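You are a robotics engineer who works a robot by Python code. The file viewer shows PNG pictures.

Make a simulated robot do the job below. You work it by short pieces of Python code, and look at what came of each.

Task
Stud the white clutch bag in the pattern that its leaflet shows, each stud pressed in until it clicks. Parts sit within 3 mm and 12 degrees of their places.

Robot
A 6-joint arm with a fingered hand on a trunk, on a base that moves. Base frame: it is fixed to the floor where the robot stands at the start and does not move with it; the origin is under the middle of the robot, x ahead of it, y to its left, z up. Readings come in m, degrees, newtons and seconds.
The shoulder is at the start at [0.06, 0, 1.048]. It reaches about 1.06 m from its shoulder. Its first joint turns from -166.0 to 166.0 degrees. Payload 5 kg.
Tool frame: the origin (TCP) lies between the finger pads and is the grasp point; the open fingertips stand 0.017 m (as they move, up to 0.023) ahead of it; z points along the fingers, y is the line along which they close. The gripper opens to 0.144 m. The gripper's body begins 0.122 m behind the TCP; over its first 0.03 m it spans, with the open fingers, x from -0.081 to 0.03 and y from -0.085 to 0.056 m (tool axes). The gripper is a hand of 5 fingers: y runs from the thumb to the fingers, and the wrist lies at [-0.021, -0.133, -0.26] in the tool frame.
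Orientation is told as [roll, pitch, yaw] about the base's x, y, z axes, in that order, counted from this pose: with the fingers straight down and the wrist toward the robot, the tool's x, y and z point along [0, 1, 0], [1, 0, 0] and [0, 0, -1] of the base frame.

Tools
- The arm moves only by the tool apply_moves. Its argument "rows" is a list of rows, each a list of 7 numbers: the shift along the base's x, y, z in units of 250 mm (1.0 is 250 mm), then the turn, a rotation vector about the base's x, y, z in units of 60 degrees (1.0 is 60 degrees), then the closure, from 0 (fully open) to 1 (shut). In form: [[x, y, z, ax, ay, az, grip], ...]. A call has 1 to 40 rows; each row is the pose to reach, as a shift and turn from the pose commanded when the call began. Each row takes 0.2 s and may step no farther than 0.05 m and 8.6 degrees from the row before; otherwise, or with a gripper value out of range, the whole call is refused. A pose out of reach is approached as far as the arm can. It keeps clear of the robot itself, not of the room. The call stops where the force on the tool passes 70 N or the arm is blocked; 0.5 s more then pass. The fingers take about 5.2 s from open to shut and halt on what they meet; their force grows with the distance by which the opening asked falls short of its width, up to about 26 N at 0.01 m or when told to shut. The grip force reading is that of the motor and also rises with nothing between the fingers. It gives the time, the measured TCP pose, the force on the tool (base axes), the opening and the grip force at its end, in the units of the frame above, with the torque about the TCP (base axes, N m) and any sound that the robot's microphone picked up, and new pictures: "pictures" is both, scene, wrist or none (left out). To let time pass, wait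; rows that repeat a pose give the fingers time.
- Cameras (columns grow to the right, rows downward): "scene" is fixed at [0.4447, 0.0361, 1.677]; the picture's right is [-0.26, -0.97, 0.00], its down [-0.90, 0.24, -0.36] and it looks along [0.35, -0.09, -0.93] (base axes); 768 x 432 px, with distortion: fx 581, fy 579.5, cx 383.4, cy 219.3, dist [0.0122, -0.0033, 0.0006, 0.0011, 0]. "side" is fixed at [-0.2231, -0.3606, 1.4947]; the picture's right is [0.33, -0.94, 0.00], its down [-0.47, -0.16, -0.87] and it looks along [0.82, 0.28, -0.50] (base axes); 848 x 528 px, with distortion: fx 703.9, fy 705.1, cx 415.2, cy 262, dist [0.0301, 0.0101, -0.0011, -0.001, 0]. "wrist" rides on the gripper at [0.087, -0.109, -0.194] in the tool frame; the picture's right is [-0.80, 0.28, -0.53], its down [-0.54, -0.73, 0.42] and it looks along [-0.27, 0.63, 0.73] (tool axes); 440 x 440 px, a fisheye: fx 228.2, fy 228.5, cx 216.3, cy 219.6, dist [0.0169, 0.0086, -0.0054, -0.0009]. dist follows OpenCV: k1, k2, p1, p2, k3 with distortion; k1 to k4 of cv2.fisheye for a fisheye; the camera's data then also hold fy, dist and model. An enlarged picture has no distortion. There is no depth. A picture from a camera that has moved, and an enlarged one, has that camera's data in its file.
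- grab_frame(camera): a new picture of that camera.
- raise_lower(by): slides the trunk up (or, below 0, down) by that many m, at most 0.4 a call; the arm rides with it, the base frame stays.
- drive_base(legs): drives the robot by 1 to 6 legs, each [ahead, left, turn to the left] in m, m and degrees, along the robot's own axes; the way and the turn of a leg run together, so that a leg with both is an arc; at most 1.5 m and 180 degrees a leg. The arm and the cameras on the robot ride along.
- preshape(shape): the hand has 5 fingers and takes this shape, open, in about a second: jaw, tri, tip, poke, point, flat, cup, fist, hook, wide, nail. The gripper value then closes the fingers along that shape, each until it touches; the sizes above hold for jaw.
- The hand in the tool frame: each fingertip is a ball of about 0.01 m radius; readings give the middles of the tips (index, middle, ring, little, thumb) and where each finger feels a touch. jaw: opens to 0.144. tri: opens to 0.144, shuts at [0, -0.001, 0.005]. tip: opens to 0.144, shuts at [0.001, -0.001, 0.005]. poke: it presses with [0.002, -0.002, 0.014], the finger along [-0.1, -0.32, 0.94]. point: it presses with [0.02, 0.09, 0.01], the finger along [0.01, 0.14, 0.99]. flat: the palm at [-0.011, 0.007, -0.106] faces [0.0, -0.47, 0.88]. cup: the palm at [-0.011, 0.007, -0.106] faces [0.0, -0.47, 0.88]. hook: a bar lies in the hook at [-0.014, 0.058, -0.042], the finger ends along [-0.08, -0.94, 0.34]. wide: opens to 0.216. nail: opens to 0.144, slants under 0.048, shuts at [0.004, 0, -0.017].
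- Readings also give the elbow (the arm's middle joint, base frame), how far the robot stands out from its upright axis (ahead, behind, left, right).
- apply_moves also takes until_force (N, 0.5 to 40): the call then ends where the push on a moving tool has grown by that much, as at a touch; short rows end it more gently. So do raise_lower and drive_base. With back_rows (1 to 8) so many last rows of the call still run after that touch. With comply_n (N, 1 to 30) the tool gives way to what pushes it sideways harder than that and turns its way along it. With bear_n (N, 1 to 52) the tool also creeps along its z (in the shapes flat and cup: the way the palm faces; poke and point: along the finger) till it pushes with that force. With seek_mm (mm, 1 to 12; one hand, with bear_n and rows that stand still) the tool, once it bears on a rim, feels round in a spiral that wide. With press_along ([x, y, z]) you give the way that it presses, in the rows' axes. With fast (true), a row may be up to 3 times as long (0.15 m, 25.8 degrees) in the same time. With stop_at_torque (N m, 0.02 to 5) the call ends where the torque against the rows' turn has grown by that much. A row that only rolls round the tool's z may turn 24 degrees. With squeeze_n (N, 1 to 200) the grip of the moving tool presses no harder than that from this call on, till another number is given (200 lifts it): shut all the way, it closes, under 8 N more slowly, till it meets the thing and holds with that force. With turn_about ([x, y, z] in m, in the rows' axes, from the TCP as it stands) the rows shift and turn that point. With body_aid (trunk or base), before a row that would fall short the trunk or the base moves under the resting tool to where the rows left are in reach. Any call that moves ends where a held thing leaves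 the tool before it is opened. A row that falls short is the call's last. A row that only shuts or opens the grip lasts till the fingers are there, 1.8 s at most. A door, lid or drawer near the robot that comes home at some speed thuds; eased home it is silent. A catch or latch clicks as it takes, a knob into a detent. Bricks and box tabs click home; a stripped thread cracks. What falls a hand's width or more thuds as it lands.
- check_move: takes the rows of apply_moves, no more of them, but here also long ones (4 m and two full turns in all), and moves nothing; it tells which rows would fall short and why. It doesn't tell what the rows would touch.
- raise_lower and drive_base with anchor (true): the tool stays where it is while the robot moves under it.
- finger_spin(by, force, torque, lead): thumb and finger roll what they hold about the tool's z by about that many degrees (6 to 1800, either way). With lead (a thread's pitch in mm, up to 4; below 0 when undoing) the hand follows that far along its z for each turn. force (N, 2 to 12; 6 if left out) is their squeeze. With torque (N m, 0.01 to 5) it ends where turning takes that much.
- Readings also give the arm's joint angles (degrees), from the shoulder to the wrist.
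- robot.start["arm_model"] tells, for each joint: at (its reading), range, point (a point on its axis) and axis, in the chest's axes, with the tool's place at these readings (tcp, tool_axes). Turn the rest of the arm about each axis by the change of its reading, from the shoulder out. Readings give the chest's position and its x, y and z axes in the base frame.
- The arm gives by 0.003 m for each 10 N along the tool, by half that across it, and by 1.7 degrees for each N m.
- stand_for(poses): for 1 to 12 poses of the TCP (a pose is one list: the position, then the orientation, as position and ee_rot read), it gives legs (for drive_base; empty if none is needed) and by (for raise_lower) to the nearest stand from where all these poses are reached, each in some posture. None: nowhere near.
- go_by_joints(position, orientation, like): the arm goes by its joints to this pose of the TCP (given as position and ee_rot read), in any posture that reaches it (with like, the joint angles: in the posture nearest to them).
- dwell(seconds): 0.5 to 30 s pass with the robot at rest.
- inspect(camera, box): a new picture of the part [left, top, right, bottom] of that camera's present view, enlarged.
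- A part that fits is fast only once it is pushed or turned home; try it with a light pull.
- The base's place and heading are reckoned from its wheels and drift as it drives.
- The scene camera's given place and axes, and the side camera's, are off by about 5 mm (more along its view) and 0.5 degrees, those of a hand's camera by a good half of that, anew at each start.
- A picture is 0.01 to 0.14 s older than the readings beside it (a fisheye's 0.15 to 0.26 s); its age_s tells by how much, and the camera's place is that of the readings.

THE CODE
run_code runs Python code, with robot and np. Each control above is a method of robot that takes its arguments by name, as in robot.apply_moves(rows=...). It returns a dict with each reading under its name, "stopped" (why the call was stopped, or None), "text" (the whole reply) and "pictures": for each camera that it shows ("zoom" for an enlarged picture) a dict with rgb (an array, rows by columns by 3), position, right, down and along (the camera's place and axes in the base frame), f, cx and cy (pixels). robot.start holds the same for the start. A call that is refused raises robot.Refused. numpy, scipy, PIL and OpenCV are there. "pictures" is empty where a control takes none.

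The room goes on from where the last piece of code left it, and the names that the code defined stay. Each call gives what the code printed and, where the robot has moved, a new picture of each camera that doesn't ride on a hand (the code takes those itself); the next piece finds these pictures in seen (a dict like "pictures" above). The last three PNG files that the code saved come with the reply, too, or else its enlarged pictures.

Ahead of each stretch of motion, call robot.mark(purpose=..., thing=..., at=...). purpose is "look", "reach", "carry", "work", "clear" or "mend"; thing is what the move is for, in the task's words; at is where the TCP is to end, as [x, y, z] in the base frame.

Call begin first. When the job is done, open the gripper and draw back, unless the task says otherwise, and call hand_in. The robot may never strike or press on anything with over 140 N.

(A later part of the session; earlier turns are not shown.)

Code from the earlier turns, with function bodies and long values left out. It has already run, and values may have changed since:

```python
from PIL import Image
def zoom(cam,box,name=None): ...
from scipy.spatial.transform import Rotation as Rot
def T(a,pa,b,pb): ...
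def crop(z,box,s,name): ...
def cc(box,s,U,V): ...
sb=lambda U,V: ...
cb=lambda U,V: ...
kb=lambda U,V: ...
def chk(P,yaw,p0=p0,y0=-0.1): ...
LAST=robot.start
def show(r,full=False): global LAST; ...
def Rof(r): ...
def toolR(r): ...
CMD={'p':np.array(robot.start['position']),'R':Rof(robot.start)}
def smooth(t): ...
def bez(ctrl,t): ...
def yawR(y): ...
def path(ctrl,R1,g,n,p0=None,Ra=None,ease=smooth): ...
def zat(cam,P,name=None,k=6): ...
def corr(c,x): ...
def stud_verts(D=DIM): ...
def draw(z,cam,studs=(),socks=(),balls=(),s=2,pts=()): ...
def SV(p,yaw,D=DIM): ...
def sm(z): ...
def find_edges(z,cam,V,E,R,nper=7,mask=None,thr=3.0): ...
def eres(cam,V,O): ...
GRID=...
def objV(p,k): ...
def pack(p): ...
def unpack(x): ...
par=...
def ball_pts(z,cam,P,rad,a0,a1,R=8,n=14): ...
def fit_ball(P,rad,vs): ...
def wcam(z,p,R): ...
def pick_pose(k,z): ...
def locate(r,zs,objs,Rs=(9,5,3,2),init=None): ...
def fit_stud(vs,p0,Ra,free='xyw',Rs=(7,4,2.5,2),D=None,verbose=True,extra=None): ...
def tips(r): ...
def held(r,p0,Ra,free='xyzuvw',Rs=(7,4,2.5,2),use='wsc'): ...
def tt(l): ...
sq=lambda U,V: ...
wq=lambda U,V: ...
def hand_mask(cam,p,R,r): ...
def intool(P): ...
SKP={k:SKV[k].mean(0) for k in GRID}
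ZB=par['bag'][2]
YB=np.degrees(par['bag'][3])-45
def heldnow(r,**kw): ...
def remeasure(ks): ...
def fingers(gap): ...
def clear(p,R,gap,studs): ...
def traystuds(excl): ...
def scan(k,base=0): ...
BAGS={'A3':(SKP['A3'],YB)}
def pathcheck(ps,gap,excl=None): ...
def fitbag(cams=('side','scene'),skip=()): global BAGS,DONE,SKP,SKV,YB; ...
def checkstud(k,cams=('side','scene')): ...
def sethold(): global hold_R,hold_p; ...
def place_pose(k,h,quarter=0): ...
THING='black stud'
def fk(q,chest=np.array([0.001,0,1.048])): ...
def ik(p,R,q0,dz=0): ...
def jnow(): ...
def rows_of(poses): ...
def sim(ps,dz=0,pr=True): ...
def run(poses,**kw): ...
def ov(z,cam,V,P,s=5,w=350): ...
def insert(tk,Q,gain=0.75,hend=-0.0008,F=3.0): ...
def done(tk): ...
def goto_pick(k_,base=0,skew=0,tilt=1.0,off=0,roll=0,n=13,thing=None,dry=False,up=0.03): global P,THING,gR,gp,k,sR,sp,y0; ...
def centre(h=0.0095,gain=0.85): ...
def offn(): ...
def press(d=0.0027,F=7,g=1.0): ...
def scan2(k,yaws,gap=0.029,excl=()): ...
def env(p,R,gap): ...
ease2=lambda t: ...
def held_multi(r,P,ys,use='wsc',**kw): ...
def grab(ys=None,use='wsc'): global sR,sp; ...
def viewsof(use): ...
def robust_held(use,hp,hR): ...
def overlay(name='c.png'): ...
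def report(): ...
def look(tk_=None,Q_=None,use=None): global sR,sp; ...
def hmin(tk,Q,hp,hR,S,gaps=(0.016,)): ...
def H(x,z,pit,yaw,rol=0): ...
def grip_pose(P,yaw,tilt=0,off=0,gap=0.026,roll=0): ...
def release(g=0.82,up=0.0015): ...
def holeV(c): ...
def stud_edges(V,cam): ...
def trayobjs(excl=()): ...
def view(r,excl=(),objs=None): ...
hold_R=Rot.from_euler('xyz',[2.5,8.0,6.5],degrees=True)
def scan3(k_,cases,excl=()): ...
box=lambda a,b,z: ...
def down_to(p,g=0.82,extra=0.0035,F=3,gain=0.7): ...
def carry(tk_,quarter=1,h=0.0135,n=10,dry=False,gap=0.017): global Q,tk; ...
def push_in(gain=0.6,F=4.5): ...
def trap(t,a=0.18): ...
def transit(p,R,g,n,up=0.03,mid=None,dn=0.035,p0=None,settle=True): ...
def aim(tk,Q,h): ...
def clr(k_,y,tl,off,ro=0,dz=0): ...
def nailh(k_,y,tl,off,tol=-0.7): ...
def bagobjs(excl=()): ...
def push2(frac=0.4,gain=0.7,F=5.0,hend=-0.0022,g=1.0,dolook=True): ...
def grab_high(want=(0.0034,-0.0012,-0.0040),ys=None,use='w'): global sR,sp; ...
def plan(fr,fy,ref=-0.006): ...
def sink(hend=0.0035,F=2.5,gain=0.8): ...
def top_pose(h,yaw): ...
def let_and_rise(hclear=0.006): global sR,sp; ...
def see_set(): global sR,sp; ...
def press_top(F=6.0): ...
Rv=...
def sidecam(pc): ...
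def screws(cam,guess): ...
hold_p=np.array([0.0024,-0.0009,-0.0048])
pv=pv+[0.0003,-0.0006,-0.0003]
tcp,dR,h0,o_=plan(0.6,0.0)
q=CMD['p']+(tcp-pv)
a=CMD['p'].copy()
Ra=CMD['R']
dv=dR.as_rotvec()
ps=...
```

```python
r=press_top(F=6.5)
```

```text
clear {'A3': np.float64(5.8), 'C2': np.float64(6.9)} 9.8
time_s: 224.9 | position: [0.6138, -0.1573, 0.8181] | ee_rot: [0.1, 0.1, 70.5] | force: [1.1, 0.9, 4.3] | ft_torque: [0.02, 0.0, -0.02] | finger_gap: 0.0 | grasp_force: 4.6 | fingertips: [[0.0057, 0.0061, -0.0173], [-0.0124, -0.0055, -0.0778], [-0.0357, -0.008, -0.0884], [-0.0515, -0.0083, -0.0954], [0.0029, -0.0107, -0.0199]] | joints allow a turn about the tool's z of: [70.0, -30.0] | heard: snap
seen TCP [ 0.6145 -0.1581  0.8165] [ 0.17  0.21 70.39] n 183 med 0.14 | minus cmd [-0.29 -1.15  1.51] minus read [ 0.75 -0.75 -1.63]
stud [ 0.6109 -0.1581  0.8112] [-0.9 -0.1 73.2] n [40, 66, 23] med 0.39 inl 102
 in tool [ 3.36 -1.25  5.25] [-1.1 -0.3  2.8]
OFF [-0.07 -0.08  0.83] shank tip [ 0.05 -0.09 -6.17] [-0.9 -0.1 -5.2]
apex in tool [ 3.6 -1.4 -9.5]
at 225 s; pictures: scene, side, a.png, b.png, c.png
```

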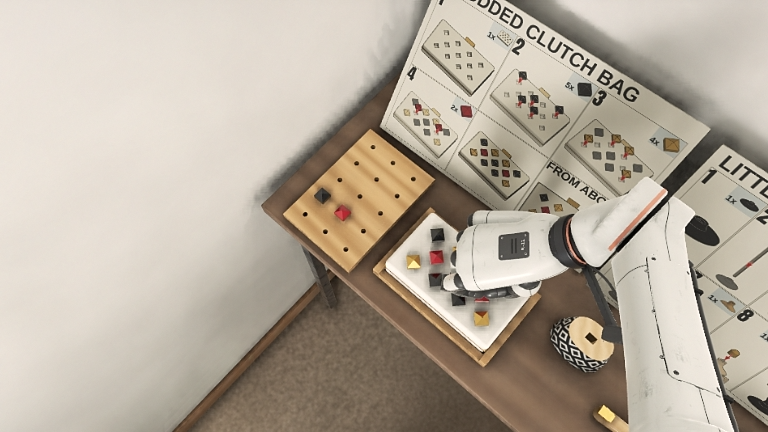

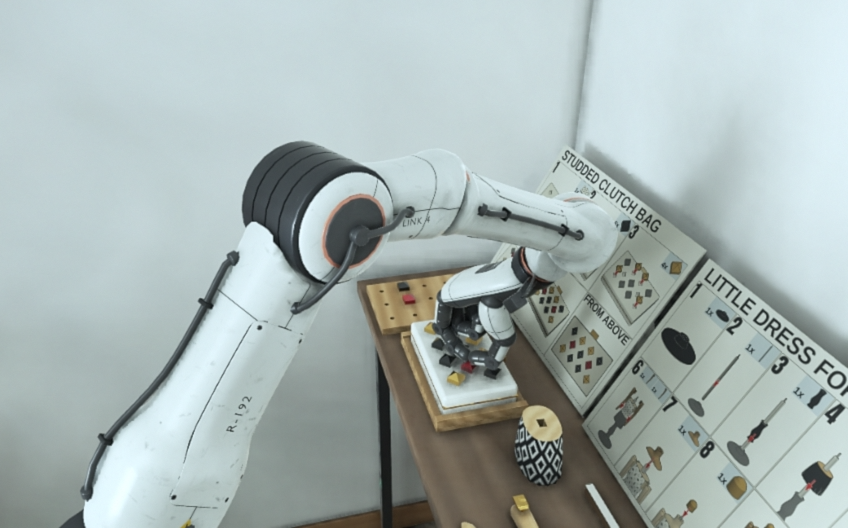

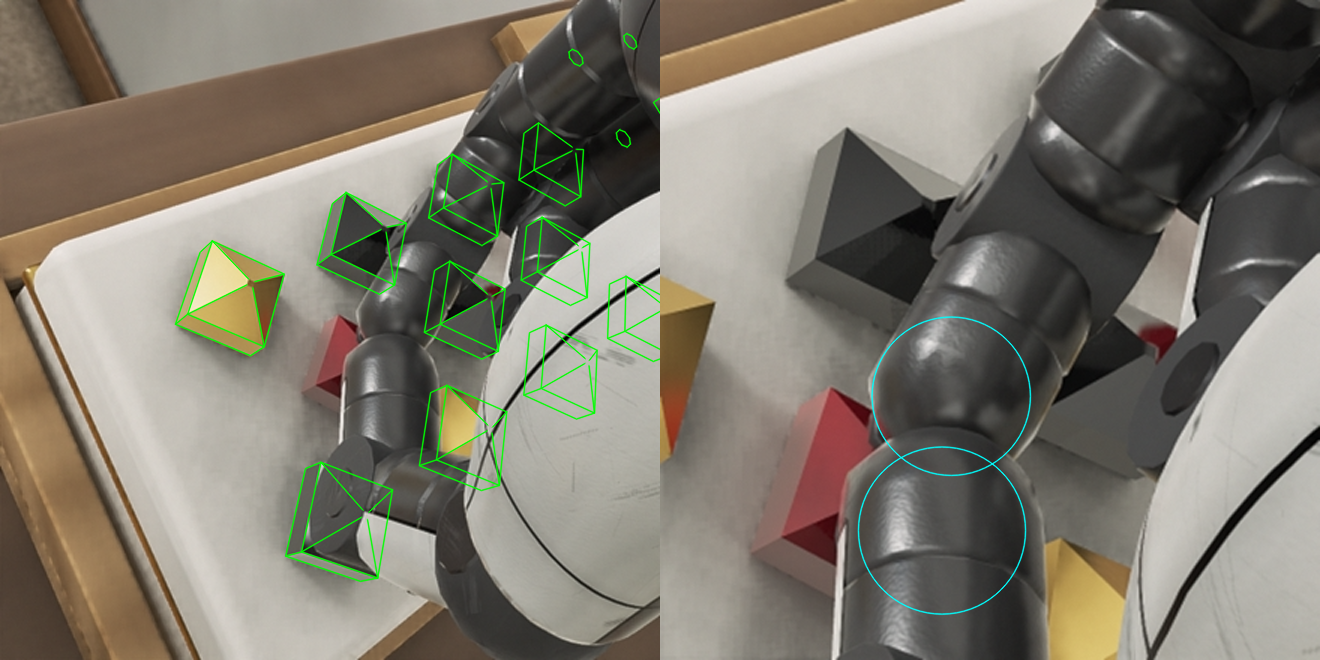

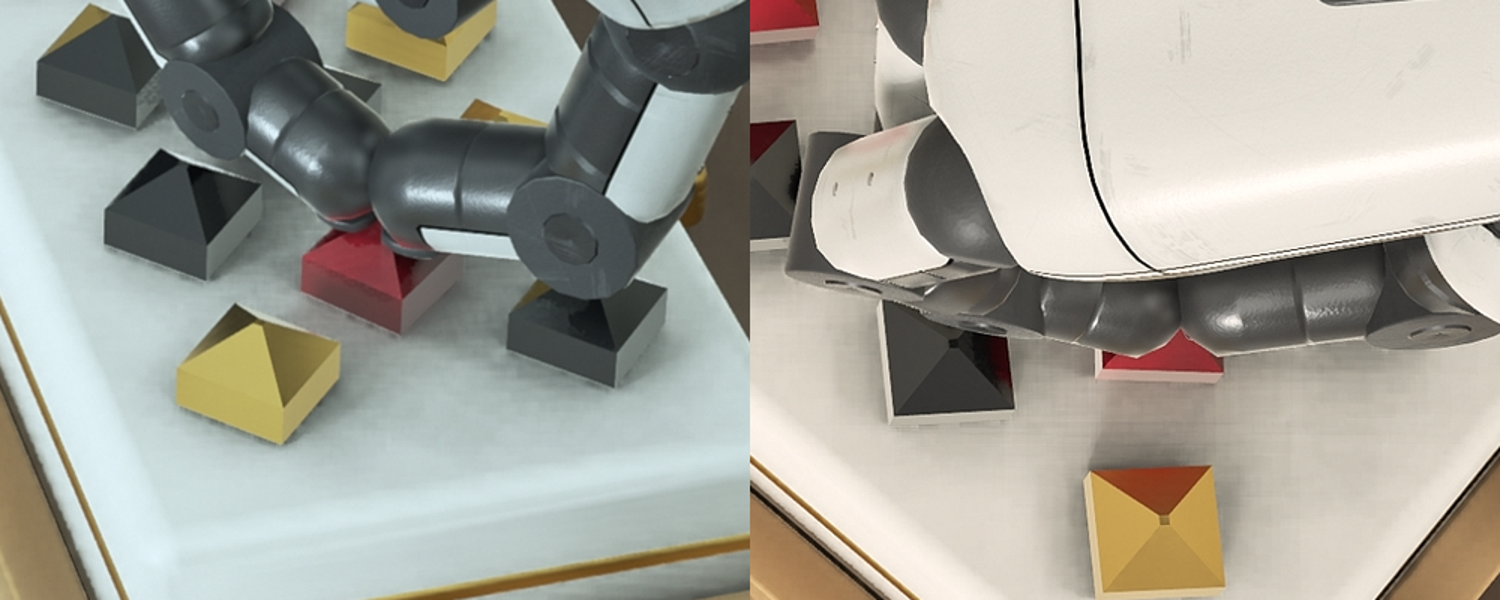

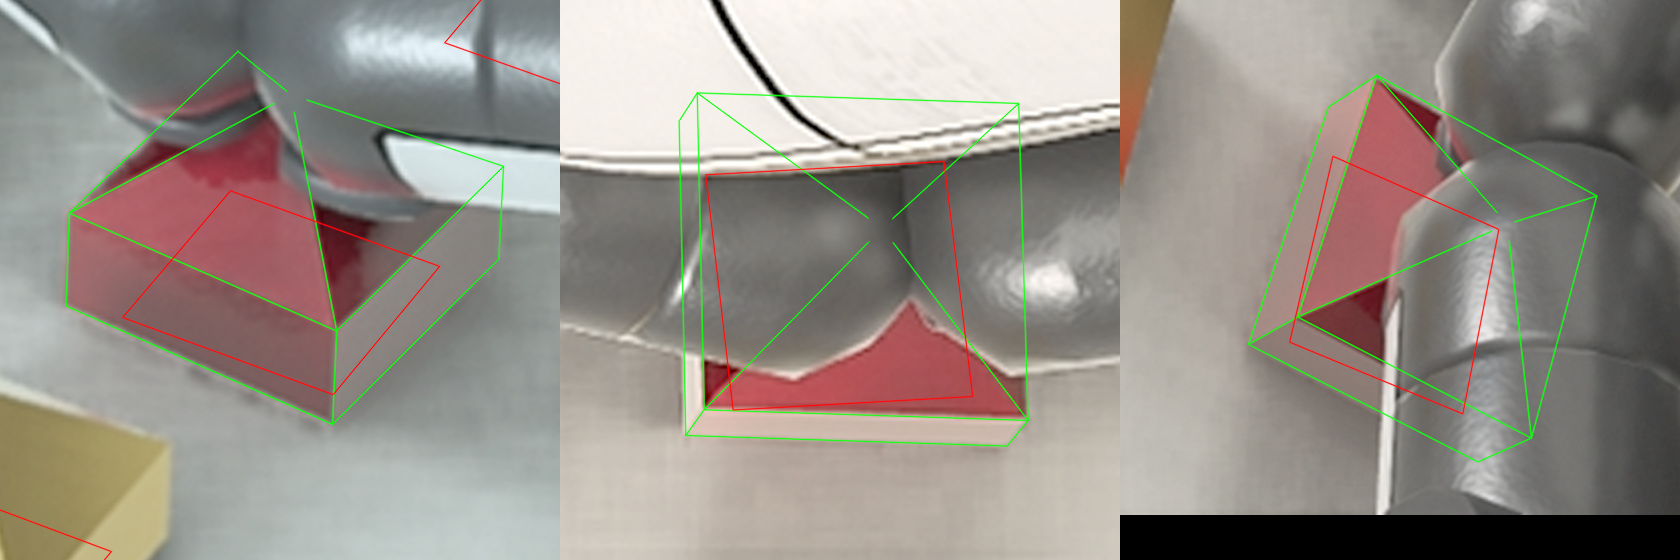

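```python
for kk,yy in (('B2',-5),('C3',0),('A3',0),('C2',0)):
    z=zat('side',SKP[kk]); cam=corr(z,par['side'])
    p_,R_,n_=fit_stud([(z,cam,hand_mask(cam,pv,Rv,LAST))],SKP[kk]+[0,0,0.0005],yawR(YB+yy),'zw',Rs=(4,2.5,2),verbose=False)
    print(kk,round((p_[2]-ZB)*1000,2),(yawR(-YB)*R_).as_euler('xyz',degrees=True).round(1),n_)
z=zat('side',SKP['B2']+[-0.012,-0.005,0.004],k=14); Image.fromarray(z['rgb']).save('a.png')
a=CMD['p'].copy(); goal=np.array([0.47,-0.16,0.97])
ps=path([a+[0,0,0.05],a+[0,0,0.12],goal+[0.05,0,0],goal],CMD['R'],0.5,12)
ps=[(p_,R_,1.0 if i<2 else 0.0) for i,(p_,R_,_) in enumerate(ps)]
pathcheck(ps,0.01); sim(ps); print(robot.check_move(rows=rows_of(ps))['text'])
```

```text
B2 0.58 [ 0.  0. -5.] 60
C3 0.43 [ 0.   0.  -0.1] 90
A3 0.69 [0. 0. 0.] 68
C2 0.55 [ 0.  0. -0.] 79
clear [6, 13, 26, 44, 68, 91, 112, 133, 151, 165, 171, 174] step 0.031
[[  29.   32.   85.   13.   88. -139.    0.  250.]
 [  29.   31.   84.   12.   89. -139.    0.  256.]
 [  29.   30.   84.   11.   91. -138.    0.  265.]
 [  29.   29.   83.    9.   94. -138.    0.  279.]
 [  29.   26.   83.    8.   96. -138.    0.  297.]
 [  30.   23.   84.    6.   99. -139.    0.  317.]
 [  31.   19.   87.    5.  102. -140.    0.  339.]
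 [  33.   15.   90.    3.  104. -142.    0.  359.]
 [  35.   11.   94.    2.  105. -144.    0.  376.]
 [  36.    8.   97.    2.  106. -145.    0.  388.]
 [  37.    7.   98.    1.  106. -146.    0.  394.]
 [  37.    6.   99.    1.  107. -147.    0.  396.]]
every row is in reach
fingertips at the last pose, as now bent (base frame): [[0.467, -0.153, 0.987], [0.48, -0.169, 1.048], [0.5, -0.18, 1.059], [0.516, -0.186, 1.066], [0.464, -0.17, 0.989]]
at 225 s; pictures: scene, side, a.png
```

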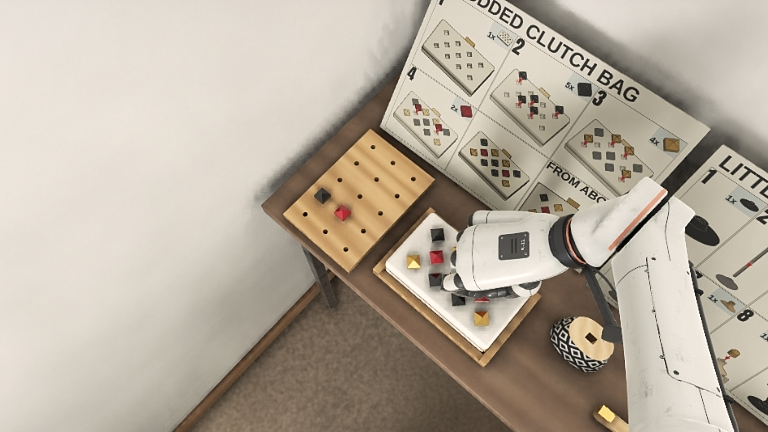

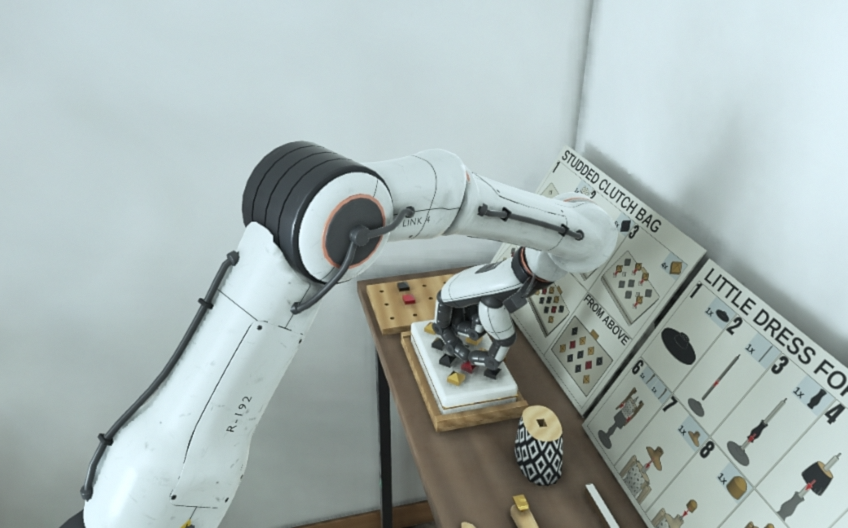

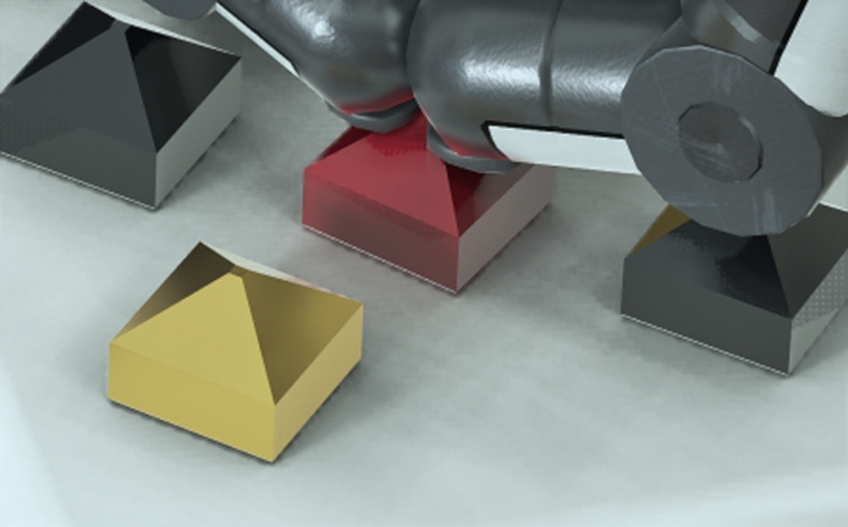

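```python
done('B2')
a=CMD['p'].copy(); goal=np.array([0.43,-0.17,1.06])
ps=path([a+[0,0,0.07],a+[0,0,0.15],goal+[0.05,0,-0.02],goal],CMD['R'],0.5,16)
ps=[(p_,R_,1.0 if i<2 else 0.0) for i,(p_,R_,_) in enumerate(ps)]
pathcheck(ps,0.01)
robot.mark(purpose='clear',thing='clutch bag',at=[float(x) for x in goal])
r=run(ps,squeeze_n=200)
for kk in GRID: checkstud(kk)
remeasure(['R11','K01'])
zoom('scene',[340,130,660,375],'a.png'); zoom('side',[380,285,640,440],'b.png')
```

```text
clear [4, 9, 19, 34, 54, 77, 103, 128, 155, 182, 208, 232, 250, 262, 269, 272] step 0.034
time_s: 229.0 | position: [0.4306, -0.17, 1.0601] | ee_rot: [0.1, 0.1, 70.5] | force: [0.2, -0.8, 0.3] | ft_torque: [0.0, 0.01, 0.01] | finger_gap: 0.1367 | grasp_force: 0.1 | fingertips: [[-0.0005, 0.0798, 0.0039], [-0.012, -0.0051, -0.0676], [-0.0351, -0.0098, -0.0787], [-0.0521, -0.0118, -0.0871], [0.0001, -0.0828, 0.0025]] | joints allow a turn about the tool's z of: [70.0, -10.0]
A0 off mm [-0.18  0.24  0.48] [-0.3  0.4  1.8] 160
A1 off mm [-0.07  0.17  0.46] [-0.1  0.1 -0.5] 194
A2 off mm [0.08 0.07 0.41] [-0.1  0.   0.6] 196
A3 off mm [ 0.06 -0.03  0.47] [-0.3  0.2  0. ] 176
B0 off mm [-0.17  0.16  0.55] [-0.2  0.1  2.1] 168
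B1 off mm [-0.08  0.04  0.44] [-0.2  0.3  0.8] 171
B2 off mm [ 0.04 -0.04  0.41] [-0.3  0.3 -5.3] 182
C0 off mm [-0.26  0.14  0.58] [-0.2 -0.1  0.4] 175
C1 off mm [-0.25  0.07  0.49] [-0.3  0.5  1.4] 163
C2 off mm [-0.15 -0.02  0.56] [-0.2  0.3  0.1] 175
C3 off mm [ 0.02 -0.13  0.51] [-0.  -0.2 -0.5] 184
R11 [-0. -0.] 33.5 175
K01 [-0.  0.] 33.4 168
at 245 s; pictures: scene, side, a.png, b.png
```

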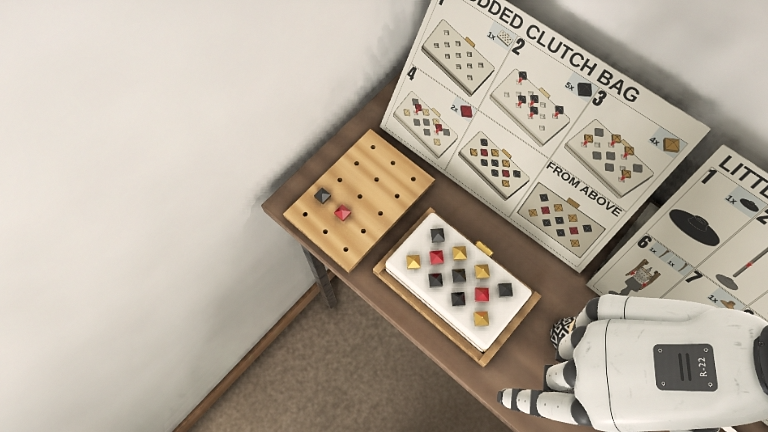

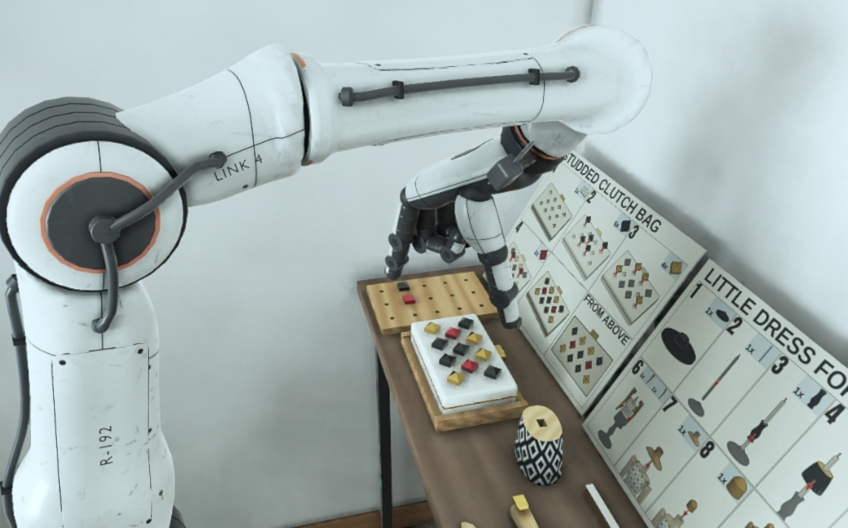

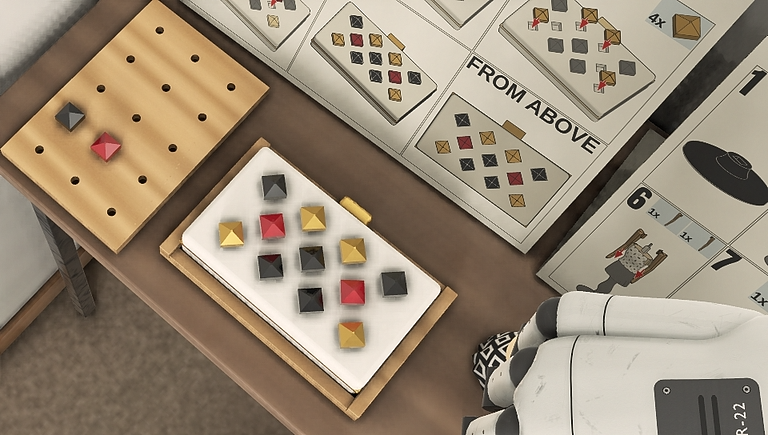

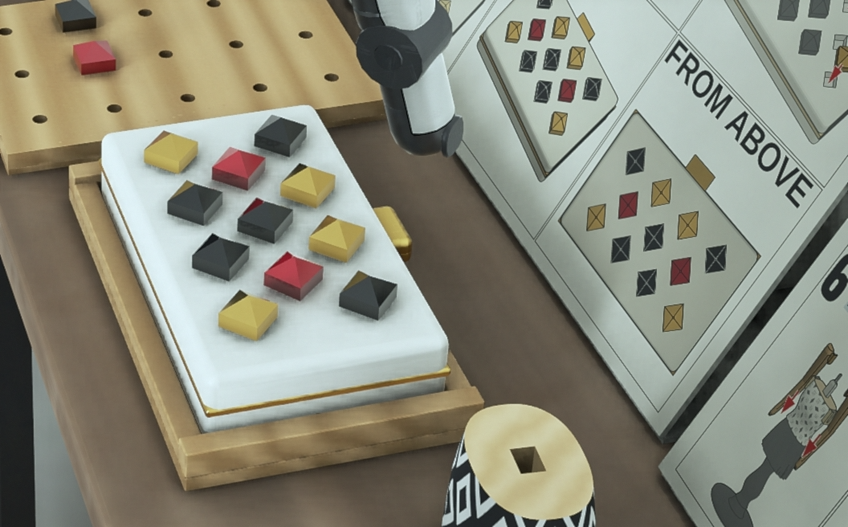

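Request:
hand_in()

```text
Handed in.
```

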